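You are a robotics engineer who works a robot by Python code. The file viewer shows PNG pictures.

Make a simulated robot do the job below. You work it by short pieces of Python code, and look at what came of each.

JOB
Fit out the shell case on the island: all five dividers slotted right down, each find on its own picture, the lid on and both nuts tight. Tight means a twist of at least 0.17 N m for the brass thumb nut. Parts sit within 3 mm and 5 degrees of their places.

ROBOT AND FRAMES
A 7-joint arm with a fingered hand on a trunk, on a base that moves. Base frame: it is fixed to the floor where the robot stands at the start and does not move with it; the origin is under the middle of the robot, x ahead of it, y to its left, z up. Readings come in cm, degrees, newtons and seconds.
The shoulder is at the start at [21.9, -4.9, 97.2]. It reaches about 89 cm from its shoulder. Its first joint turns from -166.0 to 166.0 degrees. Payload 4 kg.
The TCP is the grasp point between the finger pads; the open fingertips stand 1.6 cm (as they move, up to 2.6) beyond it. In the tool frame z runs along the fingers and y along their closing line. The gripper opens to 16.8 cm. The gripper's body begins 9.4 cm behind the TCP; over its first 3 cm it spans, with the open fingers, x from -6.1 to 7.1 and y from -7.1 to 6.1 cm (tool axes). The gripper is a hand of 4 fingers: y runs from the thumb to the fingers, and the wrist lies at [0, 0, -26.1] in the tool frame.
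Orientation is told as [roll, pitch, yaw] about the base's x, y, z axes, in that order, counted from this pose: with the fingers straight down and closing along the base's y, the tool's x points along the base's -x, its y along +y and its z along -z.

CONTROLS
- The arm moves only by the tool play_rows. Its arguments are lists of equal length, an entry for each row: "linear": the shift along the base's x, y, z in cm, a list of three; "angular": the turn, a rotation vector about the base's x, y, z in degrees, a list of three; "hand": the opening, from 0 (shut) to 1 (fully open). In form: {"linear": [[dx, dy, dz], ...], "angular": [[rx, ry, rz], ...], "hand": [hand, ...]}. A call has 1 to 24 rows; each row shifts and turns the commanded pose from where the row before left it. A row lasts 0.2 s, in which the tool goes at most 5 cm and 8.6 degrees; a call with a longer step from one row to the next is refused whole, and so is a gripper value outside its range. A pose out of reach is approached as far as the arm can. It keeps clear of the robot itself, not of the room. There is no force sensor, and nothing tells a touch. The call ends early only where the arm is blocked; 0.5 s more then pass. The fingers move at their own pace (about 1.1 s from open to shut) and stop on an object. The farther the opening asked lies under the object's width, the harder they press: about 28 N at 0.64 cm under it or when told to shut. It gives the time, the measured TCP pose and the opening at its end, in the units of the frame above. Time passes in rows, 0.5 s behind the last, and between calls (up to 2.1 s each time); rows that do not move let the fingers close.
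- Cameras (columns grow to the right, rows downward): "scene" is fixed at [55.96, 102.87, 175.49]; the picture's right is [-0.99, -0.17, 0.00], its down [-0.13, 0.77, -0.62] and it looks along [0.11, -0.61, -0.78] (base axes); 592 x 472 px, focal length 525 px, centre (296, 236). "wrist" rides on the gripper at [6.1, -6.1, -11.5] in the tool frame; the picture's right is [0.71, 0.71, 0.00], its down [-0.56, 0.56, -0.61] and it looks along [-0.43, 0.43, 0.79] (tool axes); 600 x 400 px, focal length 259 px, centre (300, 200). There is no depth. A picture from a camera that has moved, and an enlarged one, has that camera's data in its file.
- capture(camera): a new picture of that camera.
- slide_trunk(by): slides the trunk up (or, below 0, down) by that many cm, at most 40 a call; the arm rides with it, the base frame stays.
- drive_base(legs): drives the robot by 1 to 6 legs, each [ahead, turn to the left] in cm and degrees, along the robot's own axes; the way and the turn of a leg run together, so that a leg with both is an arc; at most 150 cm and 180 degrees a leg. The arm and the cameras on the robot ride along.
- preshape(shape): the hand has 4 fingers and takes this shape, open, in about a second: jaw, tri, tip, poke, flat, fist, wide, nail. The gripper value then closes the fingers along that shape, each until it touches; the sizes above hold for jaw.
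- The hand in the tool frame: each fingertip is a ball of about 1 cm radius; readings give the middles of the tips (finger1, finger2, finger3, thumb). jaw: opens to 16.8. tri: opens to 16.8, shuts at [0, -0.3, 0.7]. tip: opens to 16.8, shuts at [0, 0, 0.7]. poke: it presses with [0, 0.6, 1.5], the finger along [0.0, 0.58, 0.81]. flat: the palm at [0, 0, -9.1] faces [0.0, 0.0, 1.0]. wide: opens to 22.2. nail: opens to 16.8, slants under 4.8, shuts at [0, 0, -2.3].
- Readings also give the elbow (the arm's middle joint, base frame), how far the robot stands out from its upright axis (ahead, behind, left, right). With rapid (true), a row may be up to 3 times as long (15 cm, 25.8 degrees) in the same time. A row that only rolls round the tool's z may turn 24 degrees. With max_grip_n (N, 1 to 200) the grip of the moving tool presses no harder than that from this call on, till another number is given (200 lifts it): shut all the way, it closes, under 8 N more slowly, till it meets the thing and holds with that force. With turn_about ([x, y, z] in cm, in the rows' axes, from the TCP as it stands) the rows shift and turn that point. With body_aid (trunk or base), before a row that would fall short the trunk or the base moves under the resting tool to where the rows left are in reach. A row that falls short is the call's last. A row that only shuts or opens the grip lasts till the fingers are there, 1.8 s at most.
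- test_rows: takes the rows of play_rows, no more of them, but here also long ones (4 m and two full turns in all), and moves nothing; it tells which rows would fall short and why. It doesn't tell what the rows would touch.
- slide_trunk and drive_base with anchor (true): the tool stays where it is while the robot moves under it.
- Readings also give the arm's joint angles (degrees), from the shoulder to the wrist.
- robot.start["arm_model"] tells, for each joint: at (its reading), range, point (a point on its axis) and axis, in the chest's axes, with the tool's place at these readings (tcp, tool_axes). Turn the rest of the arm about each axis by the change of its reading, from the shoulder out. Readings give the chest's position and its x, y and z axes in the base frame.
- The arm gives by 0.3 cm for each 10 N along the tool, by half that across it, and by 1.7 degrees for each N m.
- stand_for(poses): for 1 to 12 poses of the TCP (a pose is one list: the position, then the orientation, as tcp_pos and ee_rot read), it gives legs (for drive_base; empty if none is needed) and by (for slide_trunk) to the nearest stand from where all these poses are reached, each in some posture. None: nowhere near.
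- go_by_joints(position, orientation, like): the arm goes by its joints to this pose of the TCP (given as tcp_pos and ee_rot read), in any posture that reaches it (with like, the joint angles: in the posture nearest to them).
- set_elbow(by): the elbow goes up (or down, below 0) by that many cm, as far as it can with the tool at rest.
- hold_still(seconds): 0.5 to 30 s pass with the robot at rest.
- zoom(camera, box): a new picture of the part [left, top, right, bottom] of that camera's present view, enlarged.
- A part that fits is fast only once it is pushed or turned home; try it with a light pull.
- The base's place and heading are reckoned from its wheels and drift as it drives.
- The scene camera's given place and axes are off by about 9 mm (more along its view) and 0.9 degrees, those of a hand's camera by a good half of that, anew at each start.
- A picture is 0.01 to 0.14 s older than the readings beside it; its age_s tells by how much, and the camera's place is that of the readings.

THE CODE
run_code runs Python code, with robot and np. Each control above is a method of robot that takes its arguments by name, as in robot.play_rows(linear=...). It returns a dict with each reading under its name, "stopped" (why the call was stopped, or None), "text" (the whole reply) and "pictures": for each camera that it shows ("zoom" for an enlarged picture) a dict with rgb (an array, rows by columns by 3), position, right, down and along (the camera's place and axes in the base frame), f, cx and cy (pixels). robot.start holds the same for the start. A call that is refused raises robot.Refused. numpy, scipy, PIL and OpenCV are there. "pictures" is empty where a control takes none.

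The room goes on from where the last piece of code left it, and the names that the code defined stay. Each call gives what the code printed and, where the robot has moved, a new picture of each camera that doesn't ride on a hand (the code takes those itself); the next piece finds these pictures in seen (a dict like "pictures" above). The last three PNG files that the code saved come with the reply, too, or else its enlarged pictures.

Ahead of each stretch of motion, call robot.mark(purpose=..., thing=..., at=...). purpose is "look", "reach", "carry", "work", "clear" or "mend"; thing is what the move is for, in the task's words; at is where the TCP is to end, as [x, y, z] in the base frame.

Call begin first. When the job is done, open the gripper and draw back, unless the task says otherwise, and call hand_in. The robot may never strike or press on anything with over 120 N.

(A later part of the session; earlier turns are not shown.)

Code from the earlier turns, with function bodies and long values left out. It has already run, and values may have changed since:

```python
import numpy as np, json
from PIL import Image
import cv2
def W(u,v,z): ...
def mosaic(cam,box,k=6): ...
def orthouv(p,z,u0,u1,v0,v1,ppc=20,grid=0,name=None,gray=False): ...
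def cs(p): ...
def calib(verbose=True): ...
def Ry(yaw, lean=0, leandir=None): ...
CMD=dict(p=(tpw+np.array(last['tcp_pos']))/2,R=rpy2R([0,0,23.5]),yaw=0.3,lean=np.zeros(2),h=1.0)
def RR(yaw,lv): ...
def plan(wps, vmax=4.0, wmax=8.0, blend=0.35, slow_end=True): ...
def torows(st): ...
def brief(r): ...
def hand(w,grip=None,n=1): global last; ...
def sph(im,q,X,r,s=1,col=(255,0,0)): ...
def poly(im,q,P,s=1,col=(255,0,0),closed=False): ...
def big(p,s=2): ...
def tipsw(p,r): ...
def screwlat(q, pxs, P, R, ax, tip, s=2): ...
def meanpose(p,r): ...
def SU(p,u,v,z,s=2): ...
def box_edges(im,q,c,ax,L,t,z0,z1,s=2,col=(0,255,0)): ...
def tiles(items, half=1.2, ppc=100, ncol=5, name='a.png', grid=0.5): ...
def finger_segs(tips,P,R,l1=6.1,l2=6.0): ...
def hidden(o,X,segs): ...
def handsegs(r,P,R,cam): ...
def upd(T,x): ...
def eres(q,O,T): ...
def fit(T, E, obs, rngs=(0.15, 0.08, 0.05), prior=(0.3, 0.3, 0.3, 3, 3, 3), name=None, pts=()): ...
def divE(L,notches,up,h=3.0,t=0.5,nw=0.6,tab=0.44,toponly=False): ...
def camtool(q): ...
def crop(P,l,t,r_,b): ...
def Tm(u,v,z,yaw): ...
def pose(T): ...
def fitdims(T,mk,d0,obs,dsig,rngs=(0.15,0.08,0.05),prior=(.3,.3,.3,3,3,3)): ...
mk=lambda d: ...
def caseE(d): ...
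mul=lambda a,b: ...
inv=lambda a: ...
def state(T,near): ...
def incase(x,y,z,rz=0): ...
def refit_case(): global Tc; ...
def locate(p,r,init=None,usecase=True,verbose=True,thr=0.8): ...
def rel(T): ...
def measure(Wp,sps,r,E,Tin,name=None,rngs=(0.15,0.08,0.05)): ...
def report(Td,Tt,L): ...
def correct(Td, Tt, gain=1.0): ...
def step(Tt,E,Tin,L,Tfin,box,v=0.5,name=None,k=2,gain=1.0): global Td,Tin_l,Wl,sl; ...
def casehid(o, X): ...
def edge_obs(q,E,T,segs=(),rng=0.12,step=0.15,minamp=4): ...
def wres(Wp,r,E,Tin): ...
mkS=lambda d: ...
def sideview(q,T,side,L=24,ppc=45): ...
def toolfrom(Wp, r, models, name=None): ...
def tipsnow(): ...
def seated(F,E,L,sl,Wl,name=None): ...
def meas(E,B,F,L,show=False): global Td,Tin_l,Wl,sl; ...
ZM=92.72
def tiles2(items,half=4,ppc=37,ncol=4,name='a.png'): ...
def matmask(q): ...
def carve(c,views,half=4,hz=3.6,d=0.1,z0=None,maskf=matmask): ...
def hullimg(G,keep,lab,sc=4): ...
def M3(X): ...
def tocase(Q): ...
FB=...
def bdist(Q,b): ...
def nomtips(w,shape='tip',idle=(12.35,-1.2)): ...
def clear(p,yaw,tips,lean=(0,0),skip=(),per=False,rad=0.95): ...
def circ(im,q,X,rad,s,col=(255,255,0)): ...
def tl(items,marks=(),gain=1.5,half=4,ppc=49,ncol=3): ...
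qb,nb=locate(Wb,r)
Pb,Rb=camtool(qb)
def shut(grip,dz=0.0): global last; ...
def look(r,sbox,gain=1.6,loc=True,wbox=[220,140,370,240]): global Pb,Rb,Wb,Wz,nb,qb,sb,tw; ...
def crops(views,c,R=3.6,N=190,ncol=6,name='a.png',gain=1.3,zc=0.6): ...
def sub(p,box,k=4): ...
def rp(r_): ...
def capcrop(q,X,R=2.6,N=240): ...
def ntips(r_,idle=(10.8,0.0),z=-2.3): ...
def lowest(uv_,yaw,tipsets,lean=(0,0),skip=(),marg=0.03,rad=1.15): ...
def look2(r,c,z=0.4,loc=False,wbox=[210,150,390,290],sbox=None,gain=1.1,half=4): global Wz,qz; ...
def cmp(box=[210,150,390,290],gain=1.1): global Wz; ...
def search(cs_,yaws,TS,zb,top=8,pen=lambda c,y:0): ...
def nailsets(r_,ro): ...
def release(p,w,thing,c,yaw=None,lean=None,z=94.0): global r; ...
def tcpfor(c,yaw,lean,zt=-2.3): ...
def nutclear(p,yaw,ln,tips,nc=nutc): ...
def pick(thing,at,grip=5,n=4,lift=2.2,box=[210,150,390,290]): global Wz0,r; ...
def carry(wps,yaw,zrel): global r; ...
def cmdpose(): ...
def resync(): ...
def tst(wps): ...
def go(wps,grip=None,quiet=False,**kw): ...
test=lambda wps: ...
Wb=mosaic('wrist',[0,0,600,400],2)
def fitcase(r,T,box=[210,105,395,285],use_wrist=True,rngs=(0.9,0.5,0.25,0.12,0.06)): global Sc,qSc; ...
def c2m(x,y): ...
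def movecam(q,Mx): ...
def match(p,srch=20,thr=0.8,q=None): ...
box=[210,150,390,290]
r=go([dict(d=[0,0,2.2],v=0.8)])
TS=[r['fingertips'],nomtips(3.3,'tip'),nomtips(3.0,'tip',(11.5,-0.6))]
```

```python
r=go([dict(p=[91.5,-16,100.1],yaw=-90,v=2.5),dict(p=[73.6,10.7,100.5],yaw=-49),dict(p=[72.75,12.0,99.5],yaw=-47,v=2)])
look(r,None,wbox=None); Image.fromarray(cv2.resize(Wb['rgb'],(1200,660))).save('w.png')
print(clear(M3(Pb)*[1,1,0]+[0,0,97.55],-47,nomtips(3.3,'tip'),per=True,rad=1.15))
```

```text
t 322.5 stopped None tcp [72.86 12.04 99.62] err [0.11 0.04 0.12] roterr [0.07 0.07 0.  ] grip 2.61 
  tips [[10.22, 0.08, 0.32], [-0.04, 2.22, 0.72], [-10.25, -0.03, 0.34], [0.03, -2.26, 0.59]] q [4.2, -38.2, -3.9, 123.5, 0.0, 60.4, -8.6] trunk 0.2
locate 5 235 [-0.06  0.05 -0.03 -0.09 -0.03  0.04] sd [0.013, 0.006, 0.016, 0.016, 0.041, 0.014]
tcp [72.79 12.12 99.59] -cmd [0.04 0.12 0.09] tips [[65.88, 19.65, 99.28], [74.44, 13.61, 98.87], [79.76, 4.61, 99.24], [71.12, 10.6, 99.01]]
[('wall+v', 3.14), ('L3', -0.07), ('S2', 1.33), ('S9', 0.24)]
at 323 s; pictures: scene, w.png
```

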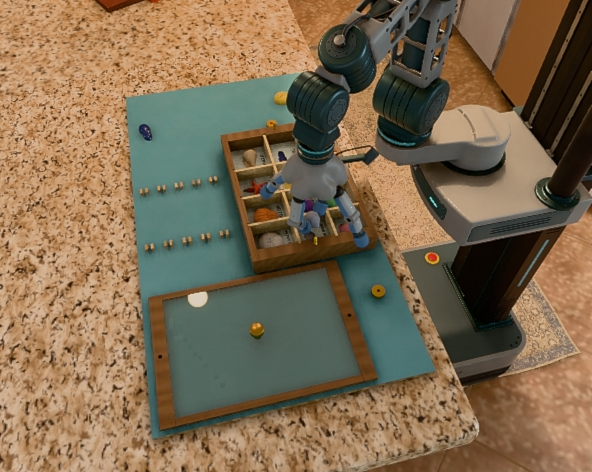

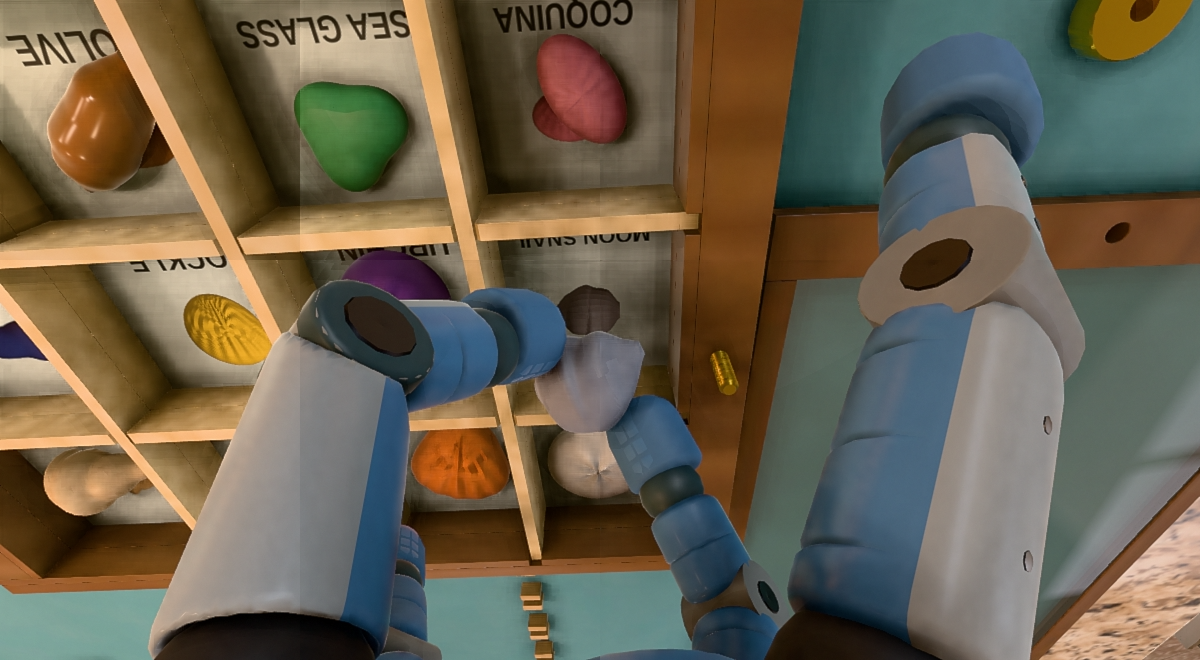

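```python
robot.mark(purpose='carry',thing='moon snail',at=W(72.62,11.97,97.55).tolist())
release([72.62,11.97,97.55],3.3,'moon snail',(73,12),z=94.3)
```

```text
t 323.3 stopped None tcp [72.61 11.84 97.64] err [-0.01 -0.13  0.09] roterr [0.   0.14 0.  ] grip 2.61 
  tips [[10.22, 0.08, 0.32], [-0.04, 2.22, 0.72], [-10.25, -0.03, 0.34], [0.03, -2.26, 0.59]] q [4.3, -38.4, -2.3, 126.1, 0.0, 56.2, -8.5] trunk 0.2
t 324.6 stopped None tcp [72.57 11.84 97.67] err [-0.05 -0.13  0.12] roterr [0.07 0.07 0.  ] grip 3.15 
  tips [[11.98, 0.02, -1.05], [0.02, 2.47, 0.75], [-11.96, -0.01, -0.87], [0.02, -2.63, 0.71]] q [4.3, -38.5, -2.5, 126.2, 0.0, 56.2, -8.5] trunk 0.2
locate 3 221 [-0.01  0.15  0.   -0.02 -0.08  0.02] sd [0.013, 0.013, 0.02, 0.027, 0.05, 0.032]
tcp [72.6  12.03 97.61] -cmd [-0.02  0.06  0.06] tips [[64.45, 20.81, 98.66], [74.4, 13.73, 96.86], [80.75, 3.28, 98.49], [70.67, 10.26, 96.9]]
at 325 s; pictures: scene, a.png
```

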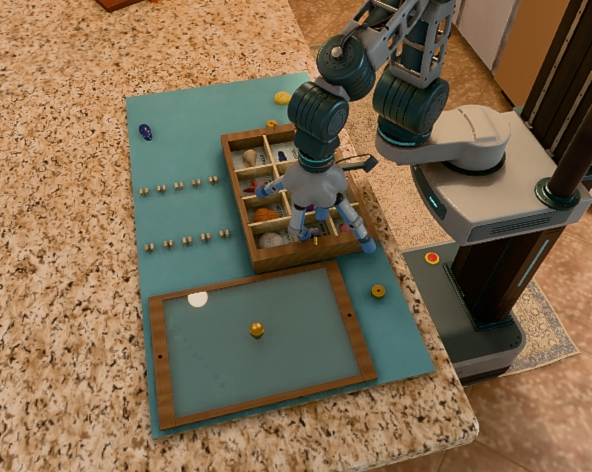

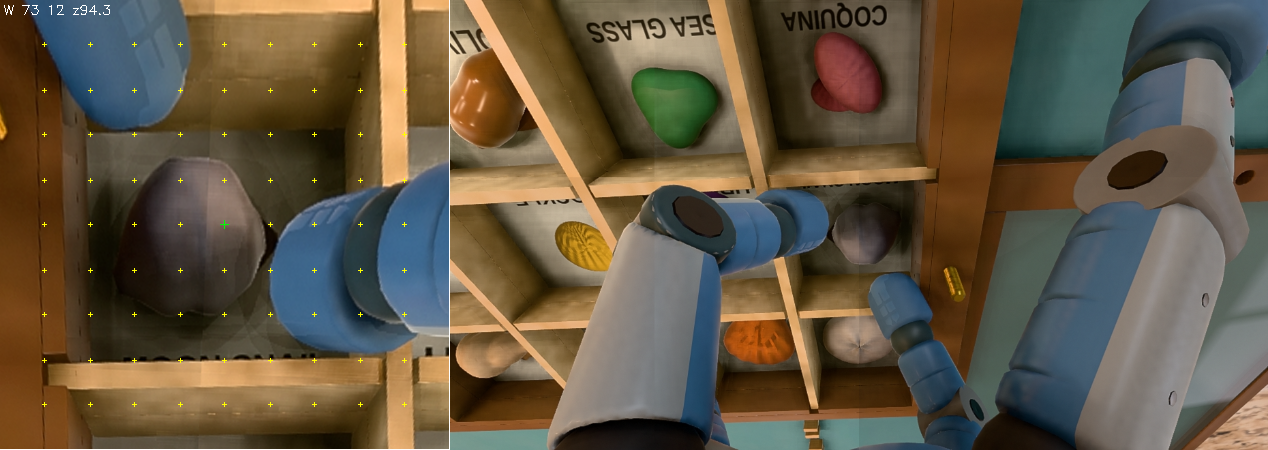

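```python
FB['snail_in']=(71,74.3,11,14.4,96.3)
Sz=mosaic('scene',[115,105,180,155],6); qs=cs(Sz)
Image.fromarray(np.clip(orthouv(qs,ZM+0.5,97,107,-31,-21,ppc=60,grid=1)*1.4,0,255).astype(np.uint8)).save('a.png')
for u in (102.3,101.3,100.3,99.3,98.3):
    o=[]
    for ln in (0,2,4,6,8):
        ok,t=tst([dict(p=[75,10,100]),dict(p=[u-3,-26.3,99],yaw=-80,lean=(ln*.95,-ln*.3)),dict(p=[u,-26.3,94.6+ln*0.04],v=1)]); o.append(ok)
    print(u,o)
```

```text
102.3 [False, False, False, True, True]
101.3 [False, False, True, True, True]
100.3 [False, True, True, True, True]
99.3 [True, True, True, True, True]
98.3 [True, True, True, True, True]
at 325 s; pictures: scene, a.png
```

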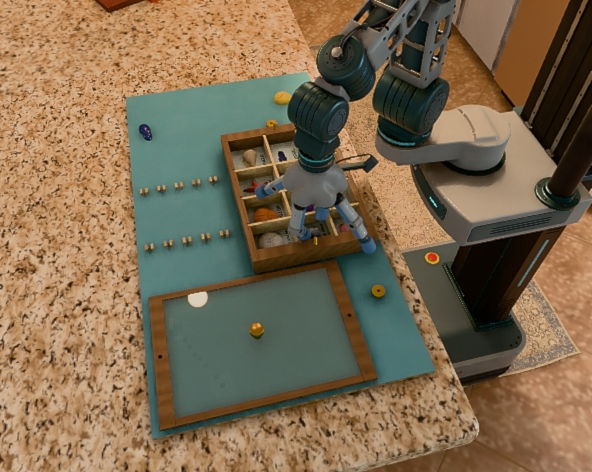

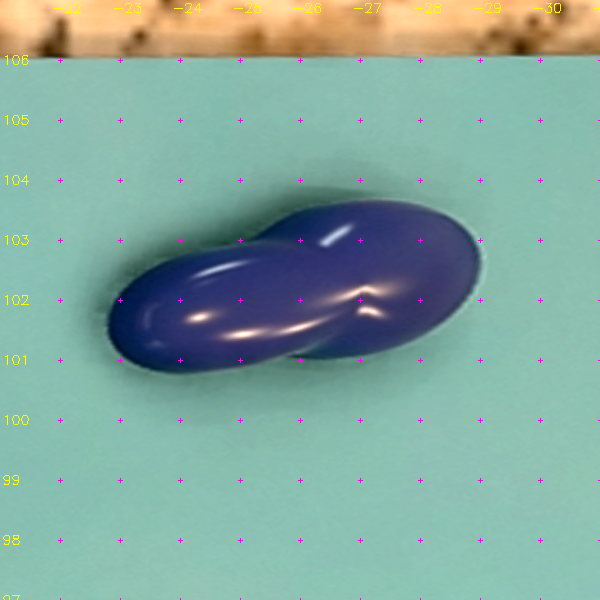

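```python
robot.mark(purpose='reach',thing='mussel',at=W(102.3,-26.5,95.0).tolist())
r=go([dict(p=[72.62,11.97,99.8],v=1.8),dict(p=[76,7.5,100.5],yaw=-50),dict(p=[98.5,-23.5,99.5],w=3.7,yaw=-76,lean=(5.5,-1.2)),dict(p=[102.2,-26.5,97.0],yaw=-78,lean=(6.6,-1.2),v=2.5)],grip=200)
look2(r,(102.2,-26),z=0.6,half=4,wbox=[210,110,390,250])
```

```text
t 328.3 stopped None tcp [101.96 -26.39  96.92] err [-0.24  0.11 -0.08] roterr [-0.08  0.1   0.23] grip 3.6 
  tips [[12.51, 0.04, -1.18], [0.01, 2.85, 0.66], [-12.42, 0.04, -1.33], [-0.08, -2.86, 0.7]] q [21.4, -1.1, 64.0, 24.7, -11.2, 84.7, -21.0] trunk 0.2
tcp [101.98 -26.35  96.86] -cmd [-0.22  0.15 -0.14] tips [[99.25, -14.1, 97.47], [104.82, -25.74, 96.5], [104.49, -38.44, 98.75], [99.29, -27.06, 95.87]]
at 328 s; pictures: scene, a.png
```

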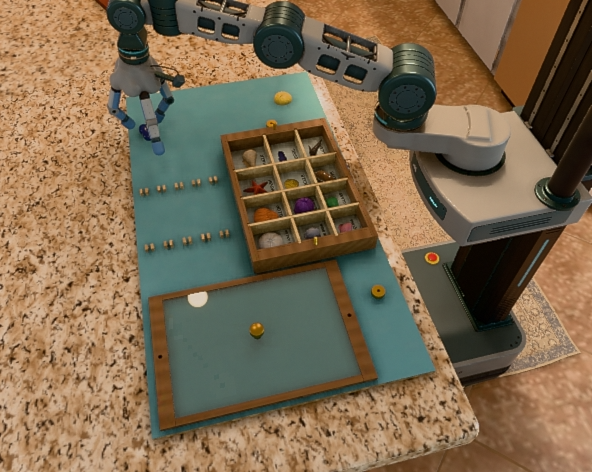

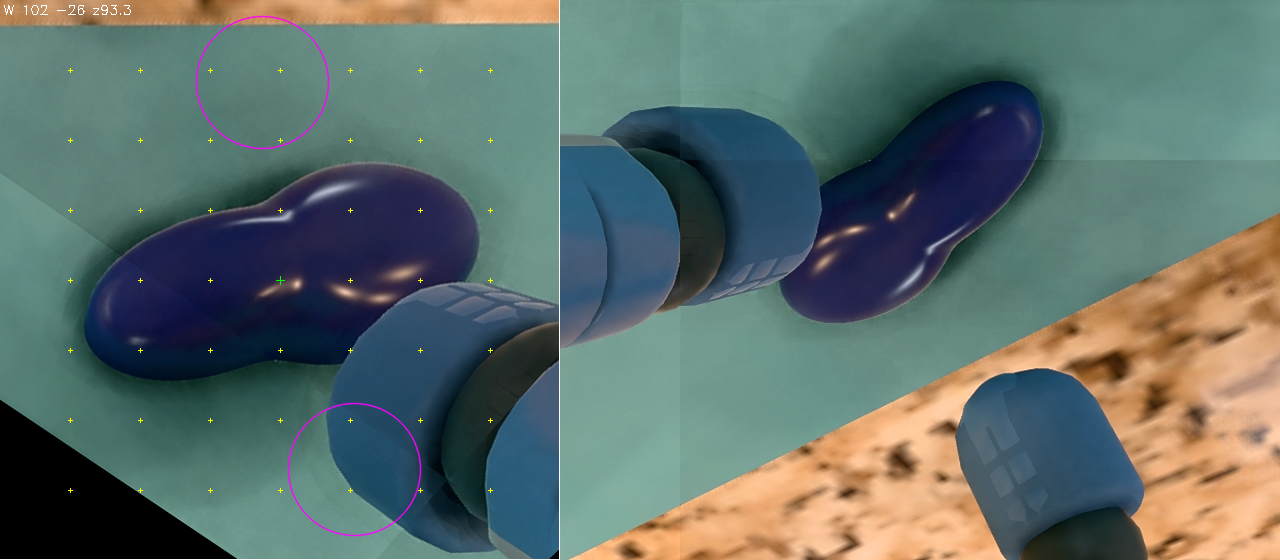

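```python
robot.mark(purpose='reach',thing='mussel',at=W(102.3,-26.9,95.0).tolist())
r=go([dict(p=[102.3,-26.9,95.9],v=1.2),dict(p=[102.3,-26.9,95.0],v=0.7)])
r=hand(0,grip=3,n=4)
look2(r,(102.2,-26),z=0.6,half=4)
```

```text
t 329.7 stopped None tcp [102.24 -26.95  94.96] err [-0.06 -0.05 -0.04] roterr [0.23 0.06 0.44] grip 3.6 
  tips [[12.51, 0.04, -1.18], [0.01, 2.85, 0.66], [-12.42, 0.04, -1.33], [-0.08, -2.86, 0.7]] q [22.1, -2.2, 64.5, 28.1, -7.1, 80.9, -24.8] trunk 0.2
t 331.6 stopped None tcp [102.16 -26.76  95.23] err [-0.14  0.14  0.23] roterr [0.02 0.12 0.43] grip 0.89 
  tips [[11.32, 0.03, -0.31], [-0.01, 0.97, 0.59], [-11.42, -0.08, -0.57], [-0.04, -1.4, 0.55]] q [22.1, -2.2, 64.4, 28.1, -7.0, 80.9, -24.9] trunk 0.2
tcp [102.28 -26.95  95.14] -cmd [-0.02 -0.05  0.14] tips [[99.89, -15.88, 94.96], [103.3, -26.76, 94.66], [104.55, -38.1, 96.2], [101.0, -27.3, 94.45]]
at 332 s; pictures: scene, a.png
```

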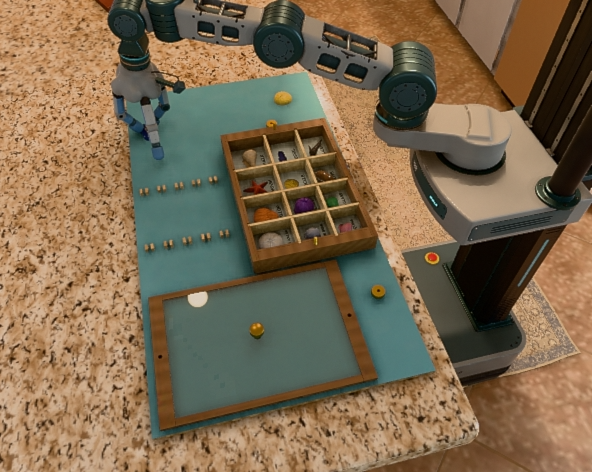

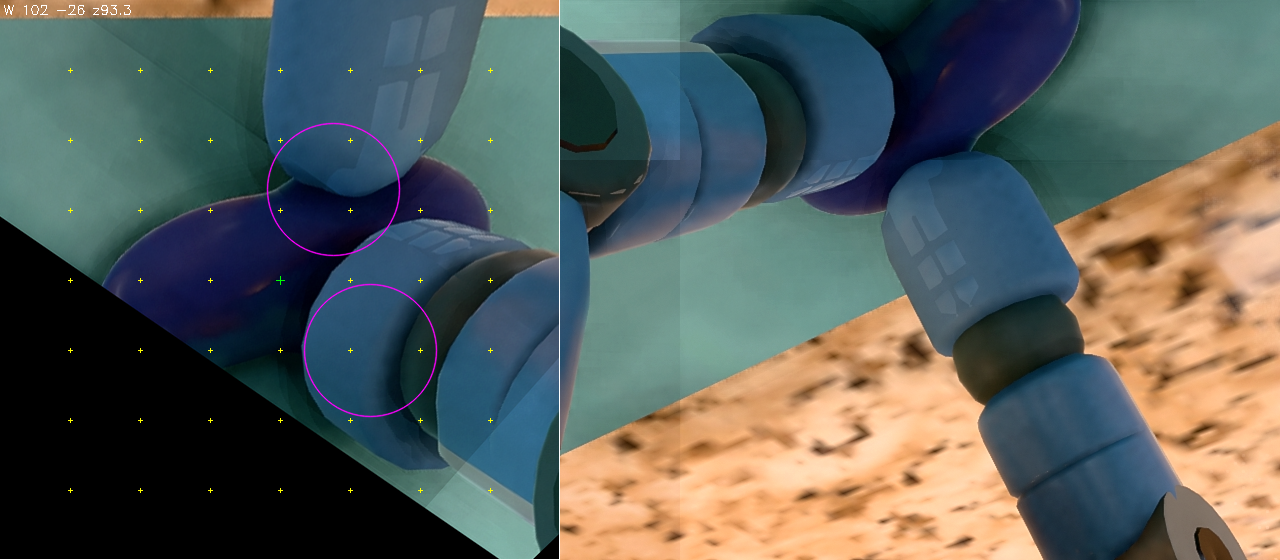

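```python
robot.mark(purpose='mend',thing='mussel',at=W(98.45,-26.7,94.68).tolist())
r=hand(3.1,grip=20,n=1)
r=go([dict(p=[101.7,-26.05,94.97],lean=(5.3,-0.8),t=2),dict(p=[100.3,-26.3,94.8],lean=(2.4,-0.3),v=0.7),dict(p=[99.3,-26.5,94.7],lean=(0.3,0),v=0.7),dict(p=[98.45,-26.7,94.68],lean=(0,0),v=0.7)])
look2(r,(99,-26),z=0.6,half=4,wbox=[210,130,390,270])
```

```text
t 332.5 stopped None tcp [102.13 -26.93  95.02] err [-0.17 -0.03  0.02] roterr [0.02 0.12 0.43] grip 3.11 
  tips [[12.37, 0.0, -1.22], [-0.09, 2.58, 0.65], [-12.39, -0.02, -1.18], [0.03, -2.47, 0.74]] q [22.1, -2.2, 64.5, 28.1, -6.9, 80.9, -25.0] trunk 0.2
t 334.9 stopped None tcp [ 98.46 -26.75  94.69] err [ 0.01 -0.05  0.01] roterr [-0.17 -0.14  0.4 ] grip 3.01 
  tips [[12.37, 0.0, -1.22], [-0.09, 2.58, 0.65], [-12.39, -0.02, -1.18], [0.03, -2.47, 0.74]] q [23.8, -4.6, 59.0, 38.6, 0.2, 82.1, -31.3] trunk 0.2
tcp [ 98.44 -26.69  94.56] -cmd [-0.01  0.01 -0.12] tips [[95.79, -14.61, 95.76], [100.98, -26.23, 93.92], [101.06, -38.8, 95.76], [96.02, -27.19, 93.81]]
at 335 s; pictures: scene, a.png
```

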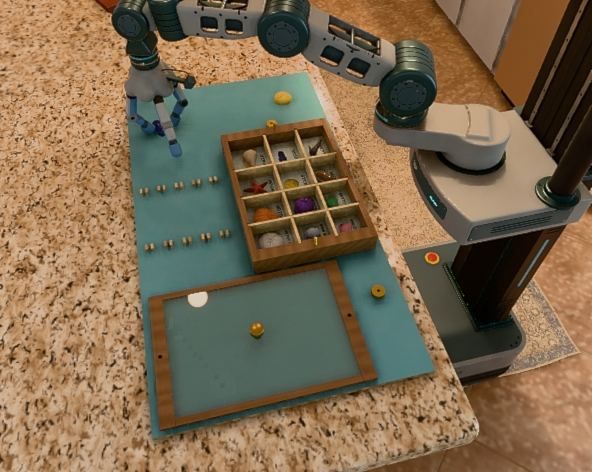

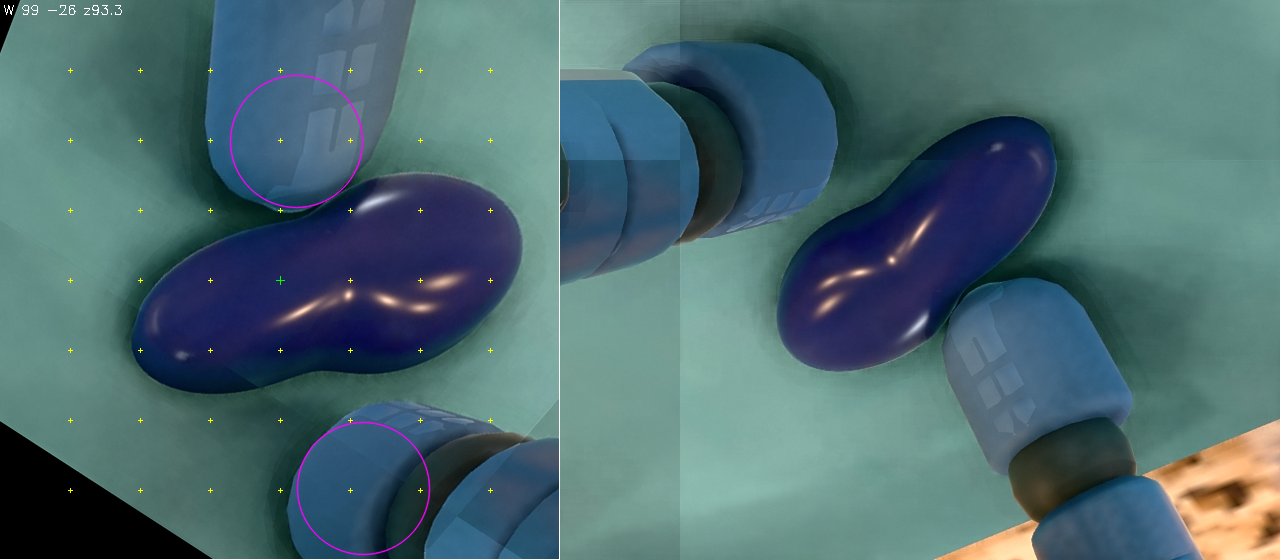

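```python
robot.mark(purpose='reach',thing='mussel',at=W(98.52,-25.8,94.58).tolist())
r=go([dict(p=[98.52,-25.8,94.58],yaw=-76,t=2)])
r=hand(0,grip=4,n=4)
look2(r,(99,-26),z=0.6,half=4,wbox=[210,150,390,290])
```

```text
t 335.6 stopped None tcp [ 98.45 -25.94  94.63] err [-0.07 -0.14  0.05] roterr [-0.12  0.07  0.3 ] grip 3.14 
  tips [[12.37, 0.0, -1.22], [-0.04, 2.35, 0.63], [-12.39, -0.02, -1.18], [0.04, -2.53, 0.59]] q [23.7, -5.5, 58.1, 40.4, 0.7, 81.5, -32.9] trunk 0.2
t 336.9 stopped None tcp [ 98.57 -25.89  94.69] err [ 0.05 -0.09  0.11] roterr [-0.02  0.1   0.3 ] grip 0.98 
  tips [[12.18, 0.06, -1.06], [-0.09, 1.58, 0.7], [-12.31, 0.03, -1.1], [0.06, -1.39, 0.67]] q [23.6, -5.5, 58.1, 40.3, 0.7, 81.7, -32.9] trunk 0.2
tcp [ 98.32 -25.84  94.76] -cmd [-0.2  -0.04  0.18] tips [[95.35, -14.02, 95.81], [99.87, -25.53, 94.05], [101.41, -37.75, 95.87], [96.96, -26.12, 94.09]]
at 337 s; pictures: scene, a.png
```

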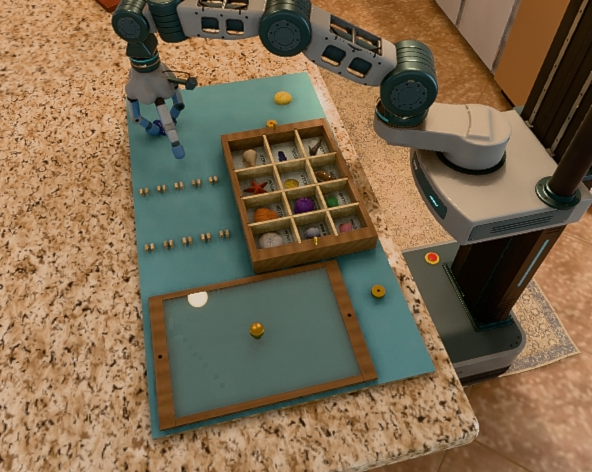

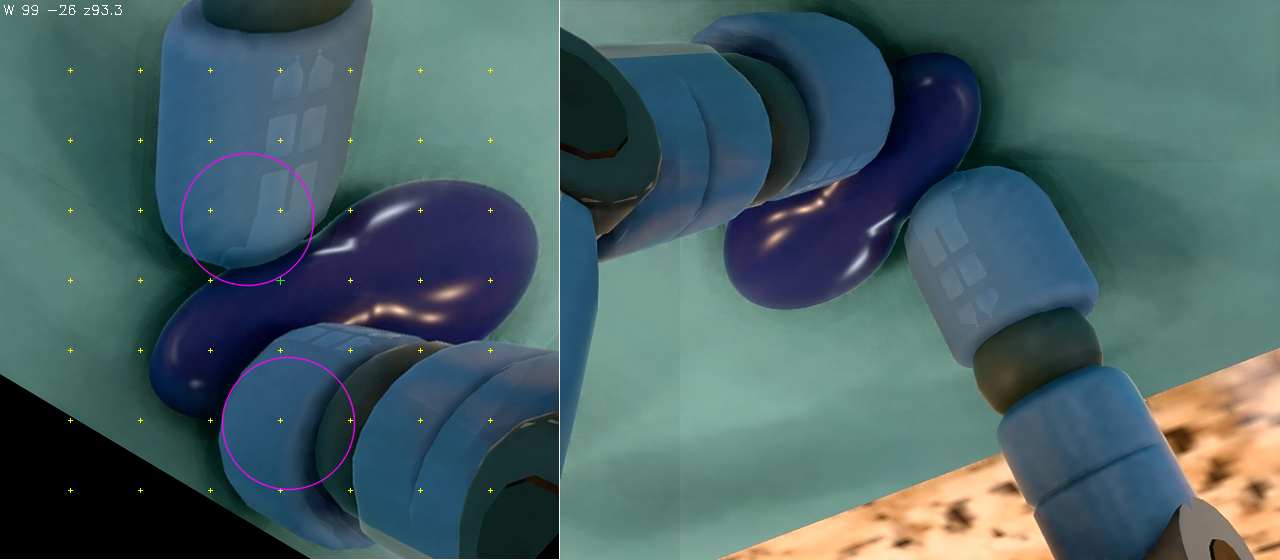

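```python
Wz0=mosaic('wrist',box,4)
robot.mark(purpose='carry',thing='mussel',at=W(72.9,-10.5,97.0).tolist())
r=go([dict(d=[0,0,0.4],t=1),dict(d=[-0.4,0,1.5],v=0.8)])
cmp(box)
```

```text
t 338.4 stopped None tcp [ 98.23 -25.86  96.57] err [ 0.11 -0.06  0.09] roterr [0.  0.  0.3] grip 0.0 
  tips [[12.36, 0.01, -1.26], [0.05, 0.77, 0.77], [-12.31, -0.02, -1.25], [-0.04, -0.9, 0.65]] q [23.6, -5.2, 56.4, 39.7, 0.5, 83.8, -32.8] trunk 0.2
at 338 s; pictures: scene, a.png
```

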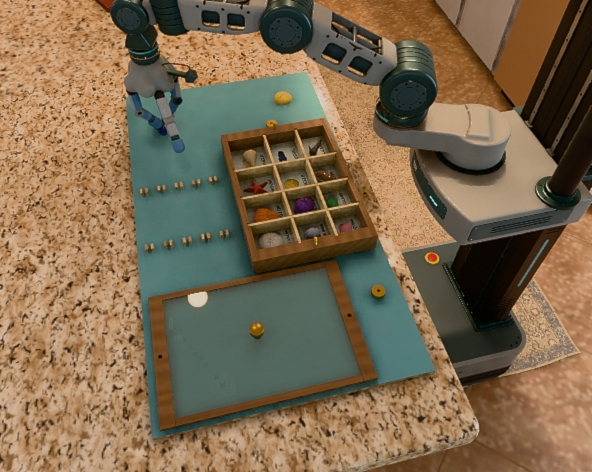

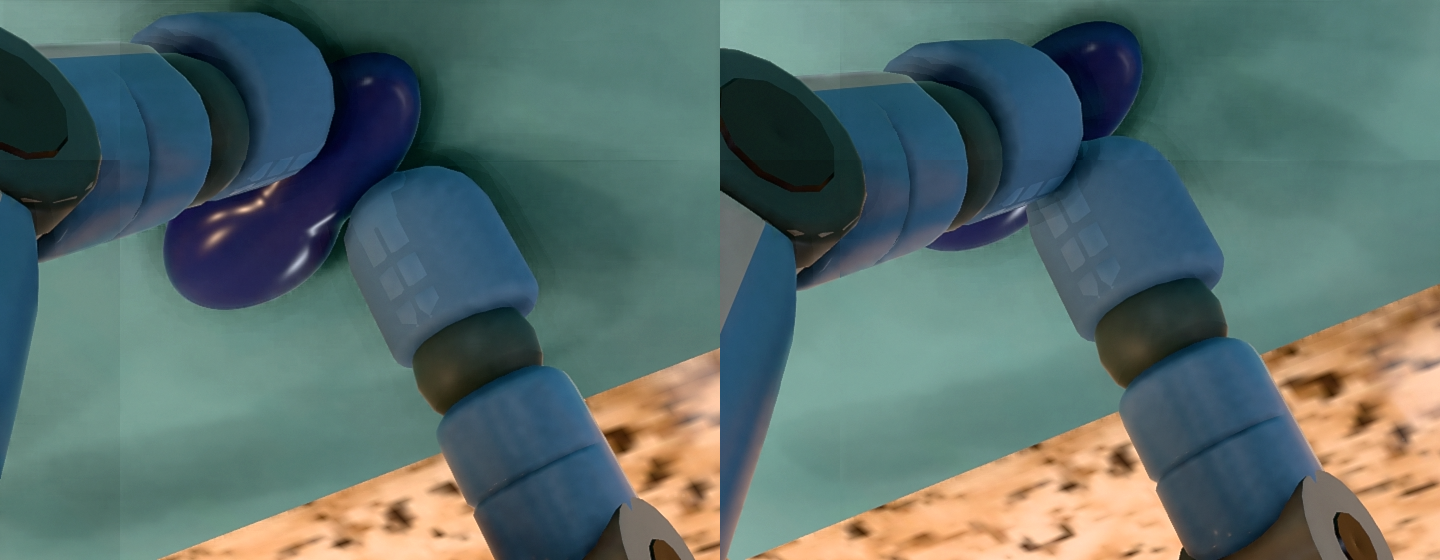

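```python
look(r,None,loc=False,wbox=None)
Sz=mosaic('scene',[125,100,190,150],6); qs=cs(Sz)
Image.fromarray(np.hstack([np.clip(orthouv(q_,ZM+0.5,94,104,-32,-22,ppc=60,grid=1)*1.4,0,255).astype(np.uint8) for q_ in (qb,qs)])).save('a.png')
for c,yaw in [((98.7,-27),-45),((98.7,-27),-48),((98.0,-27.3),-42),((97,-30),-70),((96.5,-30.3),-70)]:
    d=np.array([np.cos(np.radians(yaw)),np.sin(np.radians(yaw))]); o=[]
    for out in (0,1,2):
        ln=-2.1*d+out*np.array([np.cos(np.radians(yaw+90)),np.sin(np.radians(yaw+90))])
        p=tcpfor([*c,93.85],yaw,ln)
        o.append((tst([dict(p=[p[0]-1,p[1],97],yaw=yaw,lean=ln),dict(p=[p[0],p[1],93.5]),dict(p=p,v=1)])[0],tst([dict(p=[p[0]-2,p[1],93.5],yaw=yaw,lean=ln),dict(p=p,v=1)])[0]))
    print(c,yaw,np.array(c)+12.4*d,o)
```

```text
tcp [ 98.09 -25.86  96.55] -cmd [-0.03 -0.06  0.07] tips [[95.02, -13.89, 97.78], [98.82, -25.62, 95.78], [101.13, -37.79, 97.82], [97.22, -26.13, 95.9]]
(98.7, -27) -45 [107.47 -35.77] [(True, True), (False, True), (False, True)]
(98.7, -27) -48 [107.   -36.21] [(True, True), (False, True), (False, True)]
(98.0, -27.3) -42 [107.21 -35.6 ] [(True, True), (False, True), (False, True)]
(97, -30) -70 [101.24 -41.65] [(True, True), (True, True), (True, True)]
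(96.5, -30.3) -70 [100.74 -41.95] [(True, True), (True, True), (True, True)]
at 338 s; pictures: scene, a.png
```

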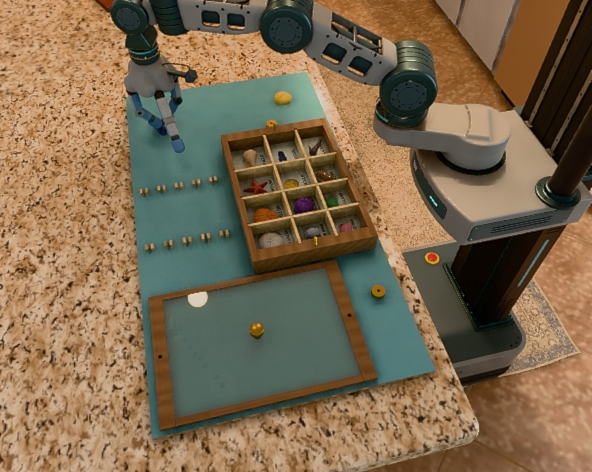

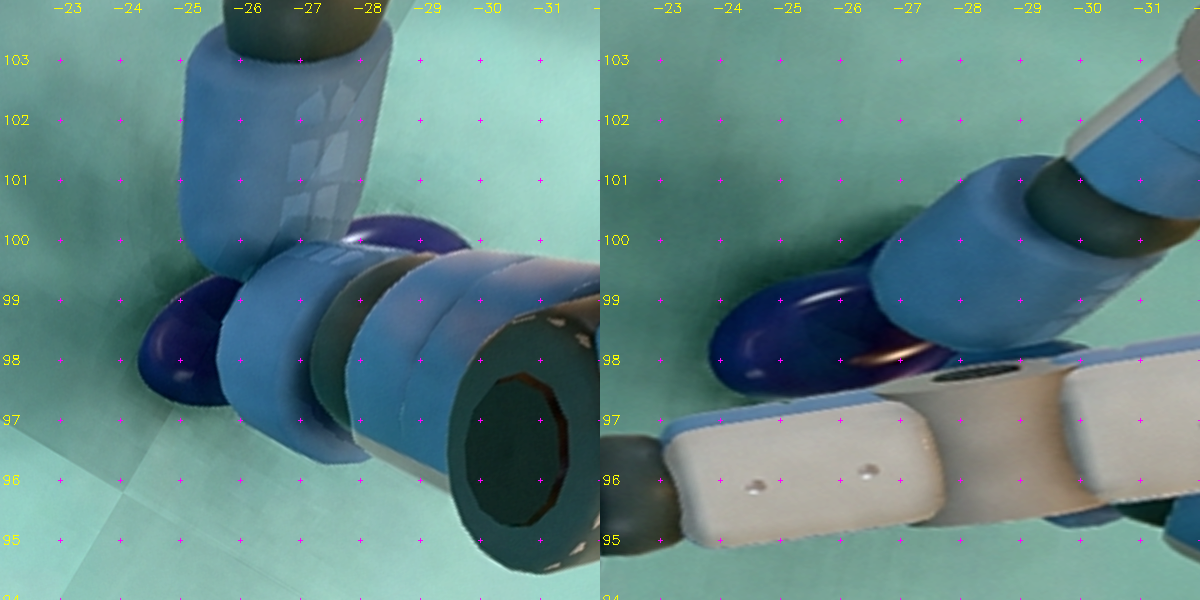

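```python
yaw=-47; d=np.array([np.cos(np.radians(yaw)),np.sin(np.radians(yaw))]); ln=-2.1*d
pm=tcpfor([98.9,-27.75,93.85],yaw,ln); print(pm,clear(pm+[0,0,0.5],yaw,ntips(2.65,(12.4,-1.3)),ln,skip=('mussel',),per=True,rad=1.15))
robot.mark(purpose='mend',thing='mussel',at=W(*pm).tolist())
r=go([dict(p=[97.6,-26.6,97.3],yaw=-55,t=3)])
r=robot.preshape(shape='nail'); CMD['h']=1.0; last=r; brief(r)
r=go([dict(p=[97.6,-27.0,96.2],yaw=yaw,w=3.4,lean=ln*0.5,t=5),dict(p=[98.0,-27.4,95.3],t=3),dict(p=[pm[0],pm[1],93.3],lean=ln,v=1.0)],grip=200)
look2(r,(98.8,-27.3),z=0.5,half=4,wbox=[210,130,390,270])
```

```text
[ 98.84 -27.69  91.55] [('mat', -0.06), ('mat', 0.48), ('granite', -0.06), ('mat', 0.48)]
t 339.8 stopped None tcp [ 97.73 -26.62  97.17] err [ 0.13 -0.02 -0.13] roterr [ 0.06 -0.08  0.5 ] grip 0.0 
  tips [[10.72, 0.05, 0.0], [-0.01, 0.69, 0.73], [-10.73, -0.01, 0.09], [-0.05, -0.67, 0.72]] q [26.0, -7.4, 55.9, 39.1, 0.0, 85.1, -53.7] trunk 0.2
t 340.7 stopped None tcp [ 97.73 -26.61  97.19] err [ 0.13 -0.01 -0.11] roterr [ 0.06 -0.08  0.4 ] grip 16.72 
  tips [[12.23, 0.05, -1.2], [-0.08, 9.06, 0.83], [-12.46, 0.05, -1.17], [0.0, -9.0, 0.86]] q [26.0, -7.5, 55.9, 39.1, 0.2, 85.1, -53.7] trunk 0.2
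Traceback (most recent call last):
  File "code222", line 6, in <module>
    r=go([dict(p=[97.6,-27.0,96.2],yaw=yaw,w=3.4,lean=ln*0.5,t=5),dict(p=[98.0,-27.4,95.3],t=3),dict(p=[pm[0],pm[1],93.3],lean=ln,v=1.0)],grip=200)
  File "code163", line 4, in go
    if not ok: raise RuntimeError('not moved: '+t)
               ^^^^^^^^^^^^^^^^^^^^^^^^^^^^^^^^^^^
RuntimeError: not moved: would fall short: row 12 (row 12: the arm can't take that pose from this posture; short by 0.5 cm and 0.0 degrees; no clear posture reaches the last pose from here; it does with the base 10.0 cm ahead and 0.0 to the left; it does with the tool turned by [5.0, -14.0, 0.0] degrees about the base axes; with body_aid the robot looks for a place from which the rows are in reach)
at 341 s; pictures: scene
```

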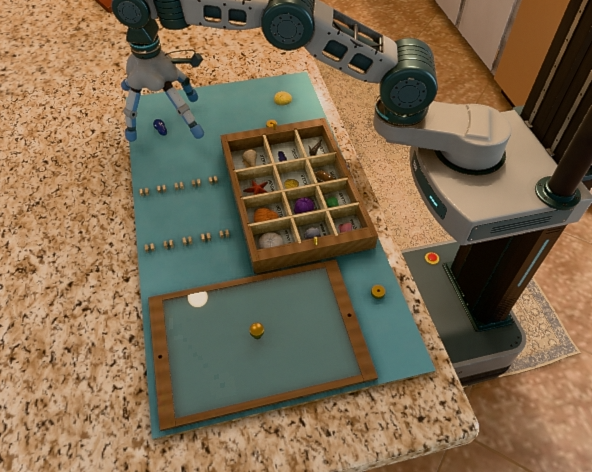

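```python
for c,yaw,l in [((98.9,-27.75),-47,2.1),((98.75,-27.55),-46,2.1),((98.7,-27.4),-45,2.1),((98.6,-27.3),-45,2.1),((98.75,-27.55),-46,1.7),((98.5,-27.3),-44,2.1)]:
    d=np.array([np.cos(np.radians(yaw)),np.sin(np.radians(yaw))]); ln=-l*d; p=tcpfor([*c,93.85],yaw,ln)
    o=[tst([dict(p=[97.6,-27,95.5],yaw=yaw),dict(p=[p[0],p[1],z],lean=ln*f,v=1)])[0] for z,f in ((93.3,1),(93.3,.5),(92.4,1),(91.55,1))]
    print(c,yaw,l,o,np.round(np.array(c)+12.4*d,2))
look2(r,(98.8,-27.3),z=0.5,half=4,wbox=[210,110,390,250])
```

```text
(98.9, -27.75) -47 2.1 [False, True, False, False] [107.36 -36.82]
(98.75, -27.55) -46 2.1 [True, True, False, True] [107.36 -36.47]
(98.7, -27.4) -45 2.1 [True, True, True, True] [107.47 -36.17]
(98.6, -27.3) -45 2.1 [False, True, True, True] [107.37 -36.07]
(98.75, -27.55) -46 1.7 [True, True, True, True] [107.36 -36.47]
(98.5, -27.3) -44 2.1 [True, True, True, True] [107.42 -35.91]
tcp [ 97.65 -26.59  97.22] -cmd [ 0.05  0.01 -0.08] tips [[90.6, -16.6, 98.42], [105.08, -21.41, 96.38], [104.92, -36.71, 98.4], [90.32, -31.81, 96.37]]
at 341 s; pictures: scene, a.png
```

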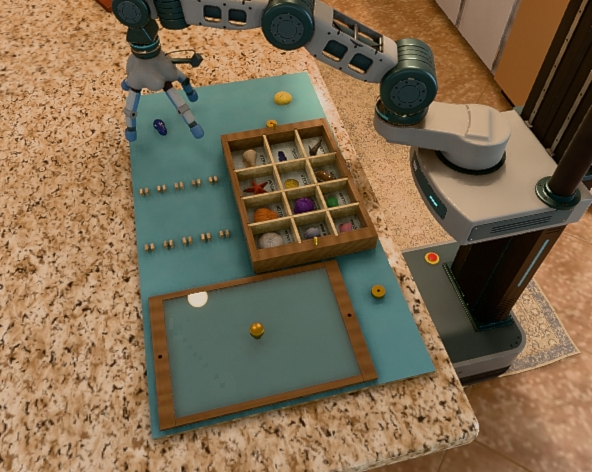

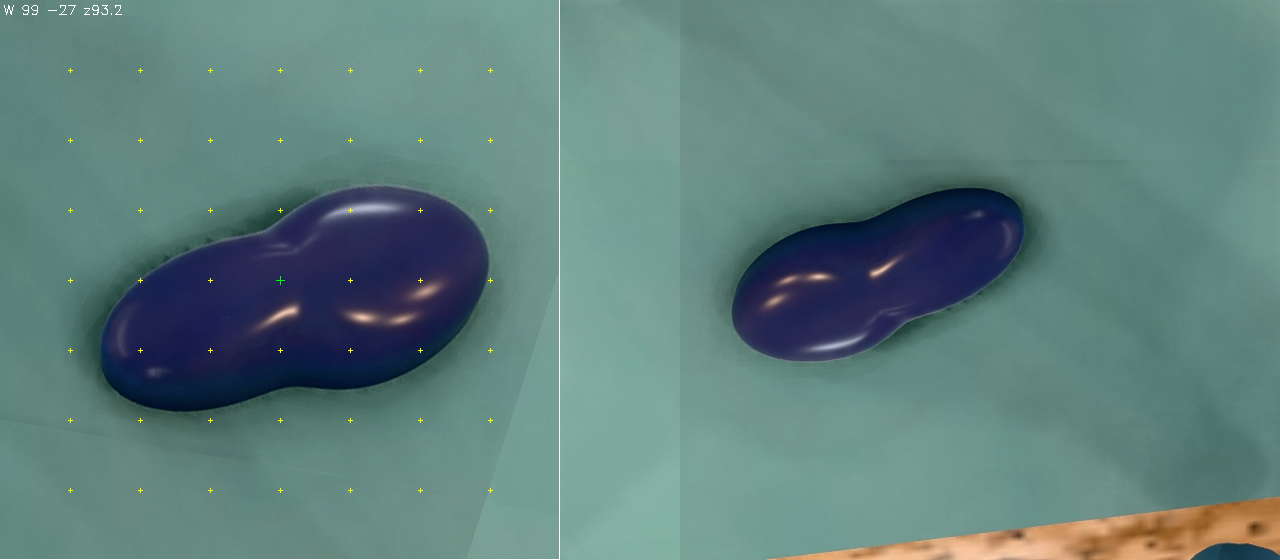

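```python
yaw=-44.5; d=np.array([np.cos(np.radians(yaw)),np.sin(np.radians(yaw))]); ln=-1.7*d
pm=tcpfor([98.6,-27.3,93.85],yaw,ln)
r=go([dict(p=[97.7,-26.9,96.2],yaw=yaw,w=3.5,lean=ln*0.4,t=5),dict(p=[98.1,-27.1,95.3],t=3),dict(p=[pm[0],pm[1],93.2],lean=ln,v=1.0)],grip=200)
look2(r,(98.8,-27.3),z=0.5,half=4,wbox=[210,130,390,270])
```

```text
t 343.9 stopped None tcp [ 98.49 -27.4   93.29] err [-0.06 -0.15  0.09] roterr [-0.5   0.21  0.41] grip 3.55 
  tips [[12.39, -0.03, -1.31], [-0.03, 2.66, -2.23], [-12.43, -0.13, -1.27], [0.0, -2.66, -2.45]] q [22.1, -1.0, 66.1, 27.5, -4.7, 87.9, -61.9] trunk 0.2
tcp [ 98.55 -27.44  93.18] -cmd [ 0.   -0.19 -0.02] tips [[89.66, -18.87, 94.83], [100.48, -25.58, 95.39], [107.43, -36.19, 94.12], [96.77, -29.39, 95.66]]
at 344 s; pictures: scene, a.png
```

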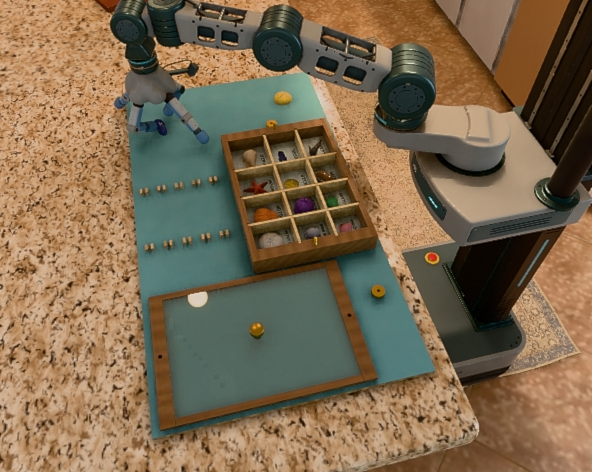

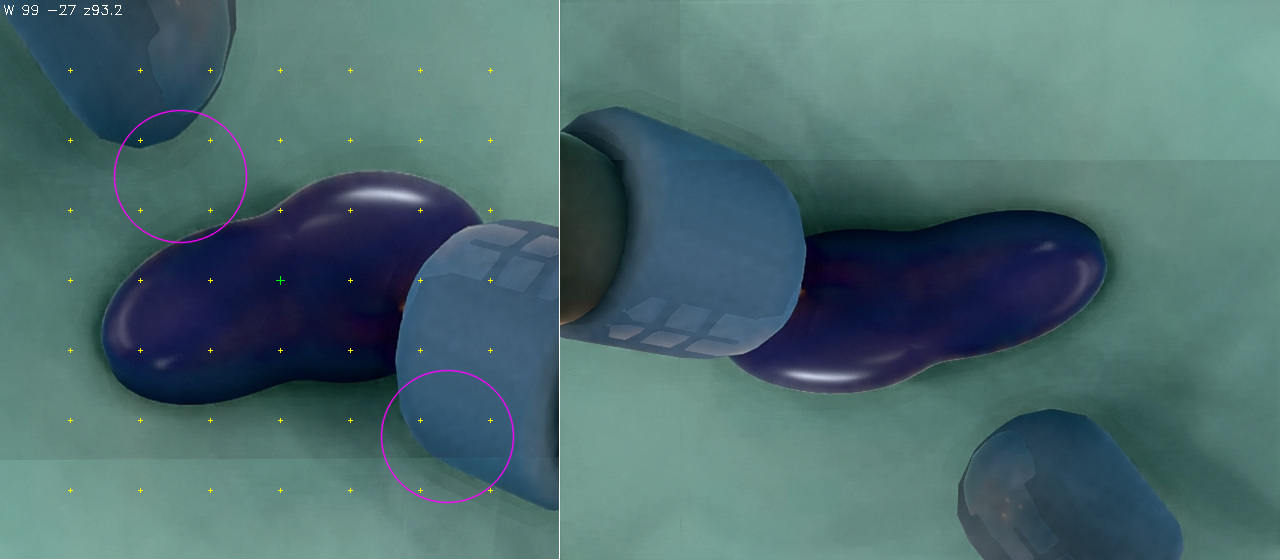

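```python
robot.mark(purpose='reach',thing='mussel',at=W(pm[0]+0.05,pm[1]+0.2,91.55).tolist())
r=go([dict(p=[pm[0]+0.05,pm[1]+0.2,92.3],v=0.9),dict(p=[pm[0]+0.05,pm[1]+0.2,91.55],v=0.5)])
r=hand(0,grip=5,n=4)
look2(r,(98.8,-27.3),z=0.5,half=4,wbox=[210,150,390,290])
```

```text
t 345.3 stopped None tcp [ 98.56 -26.99  91.76] err [-0.04  0.06  0.21] roterr [0.28 0.29 0.2 ] grip 3.55 
  tips [[12.48, 0.0, -1.35], [-0.03, 2.66, -2.23], [-12.53, 0.0, -1.48], [0.0, -2.66, -2.45]] q [21.1, 1.0, 66.2, 30.1, -10.0, 85.5, -57.5] trunk 0.2
t 347.2 stopped None tcp [ 98.52 -27.1   91.9 ] err [-0.08 -0.05  0.35] roterr [0.07 0.07 0.3 ] grip 1.42 
  tips [[12.35, 0.01, -1.29], [0.03, 1.66, -2.4], [-12.26, -0.05, -1.12], [0.0, -1.57, -2.33]] q [21.2, 0.6, 66.1, 30.2, -8.8, 85.4, -58.4] trunk 0.2
tcp [ 98.39 -27.11  91.86] -cmd [-0.21 -0.06  0.31] tips [[89.59, -18.52, 93.55], [99.59, -25.96, 94.25], [107.16, -35.72, 92.57], [97.35, -28.29, 94.19]]
at 347 s; pictures: scene, a.png
```

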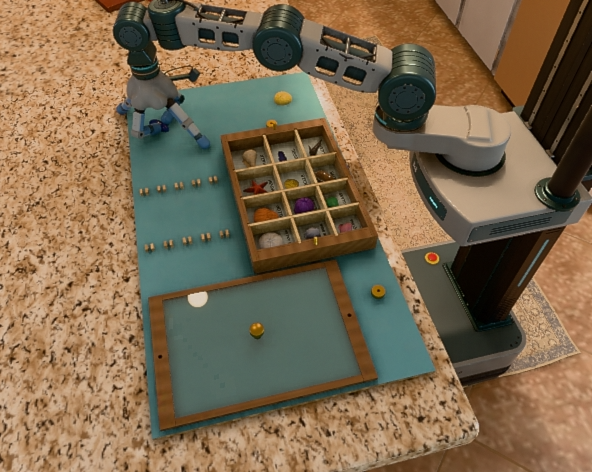

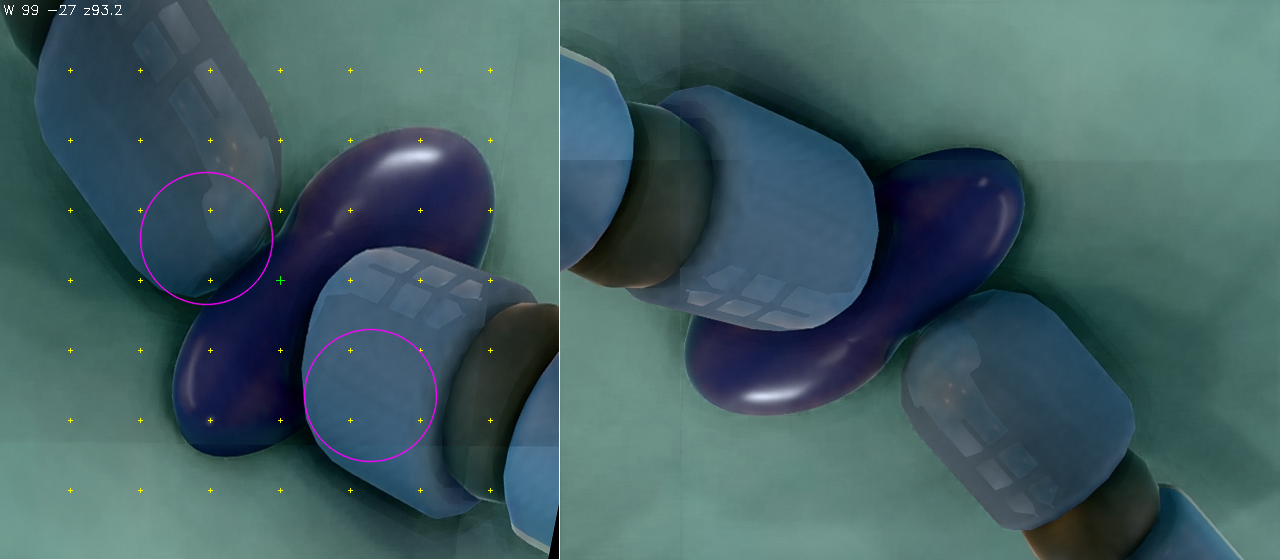

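```python
Wz0=mosaic('wrist',box,4)
robot.mark(purpose='carry',thing='mussel',at=W(72.9,-10.5,95.5).tolist())
r=go([dict(d=[0,0,0.8],v=0.8),dict(d=[-0.4,0.1,1.6],lean=ln*0.5,v=0.8)])
cmp(box)
```

```text
t 348.7 stopped None tcp [ 98.28 -27.01  93.95] err [ 0.08 -0.06  0.  ] roterr [0.03 0.18 0.1 ] grip 0.4 
  tips [[11.44, 0.06, -0.48], [0.07, 1.14, -2.45], [-11.61, 0.06, -0.68], [0.06, -1.12, -2.4]] q [21.5, -0.7, 61.1, 35.5, -3.3, 84.3, -62.8] trunk 0.2
at 349 s; pictures: scene, a.png
```

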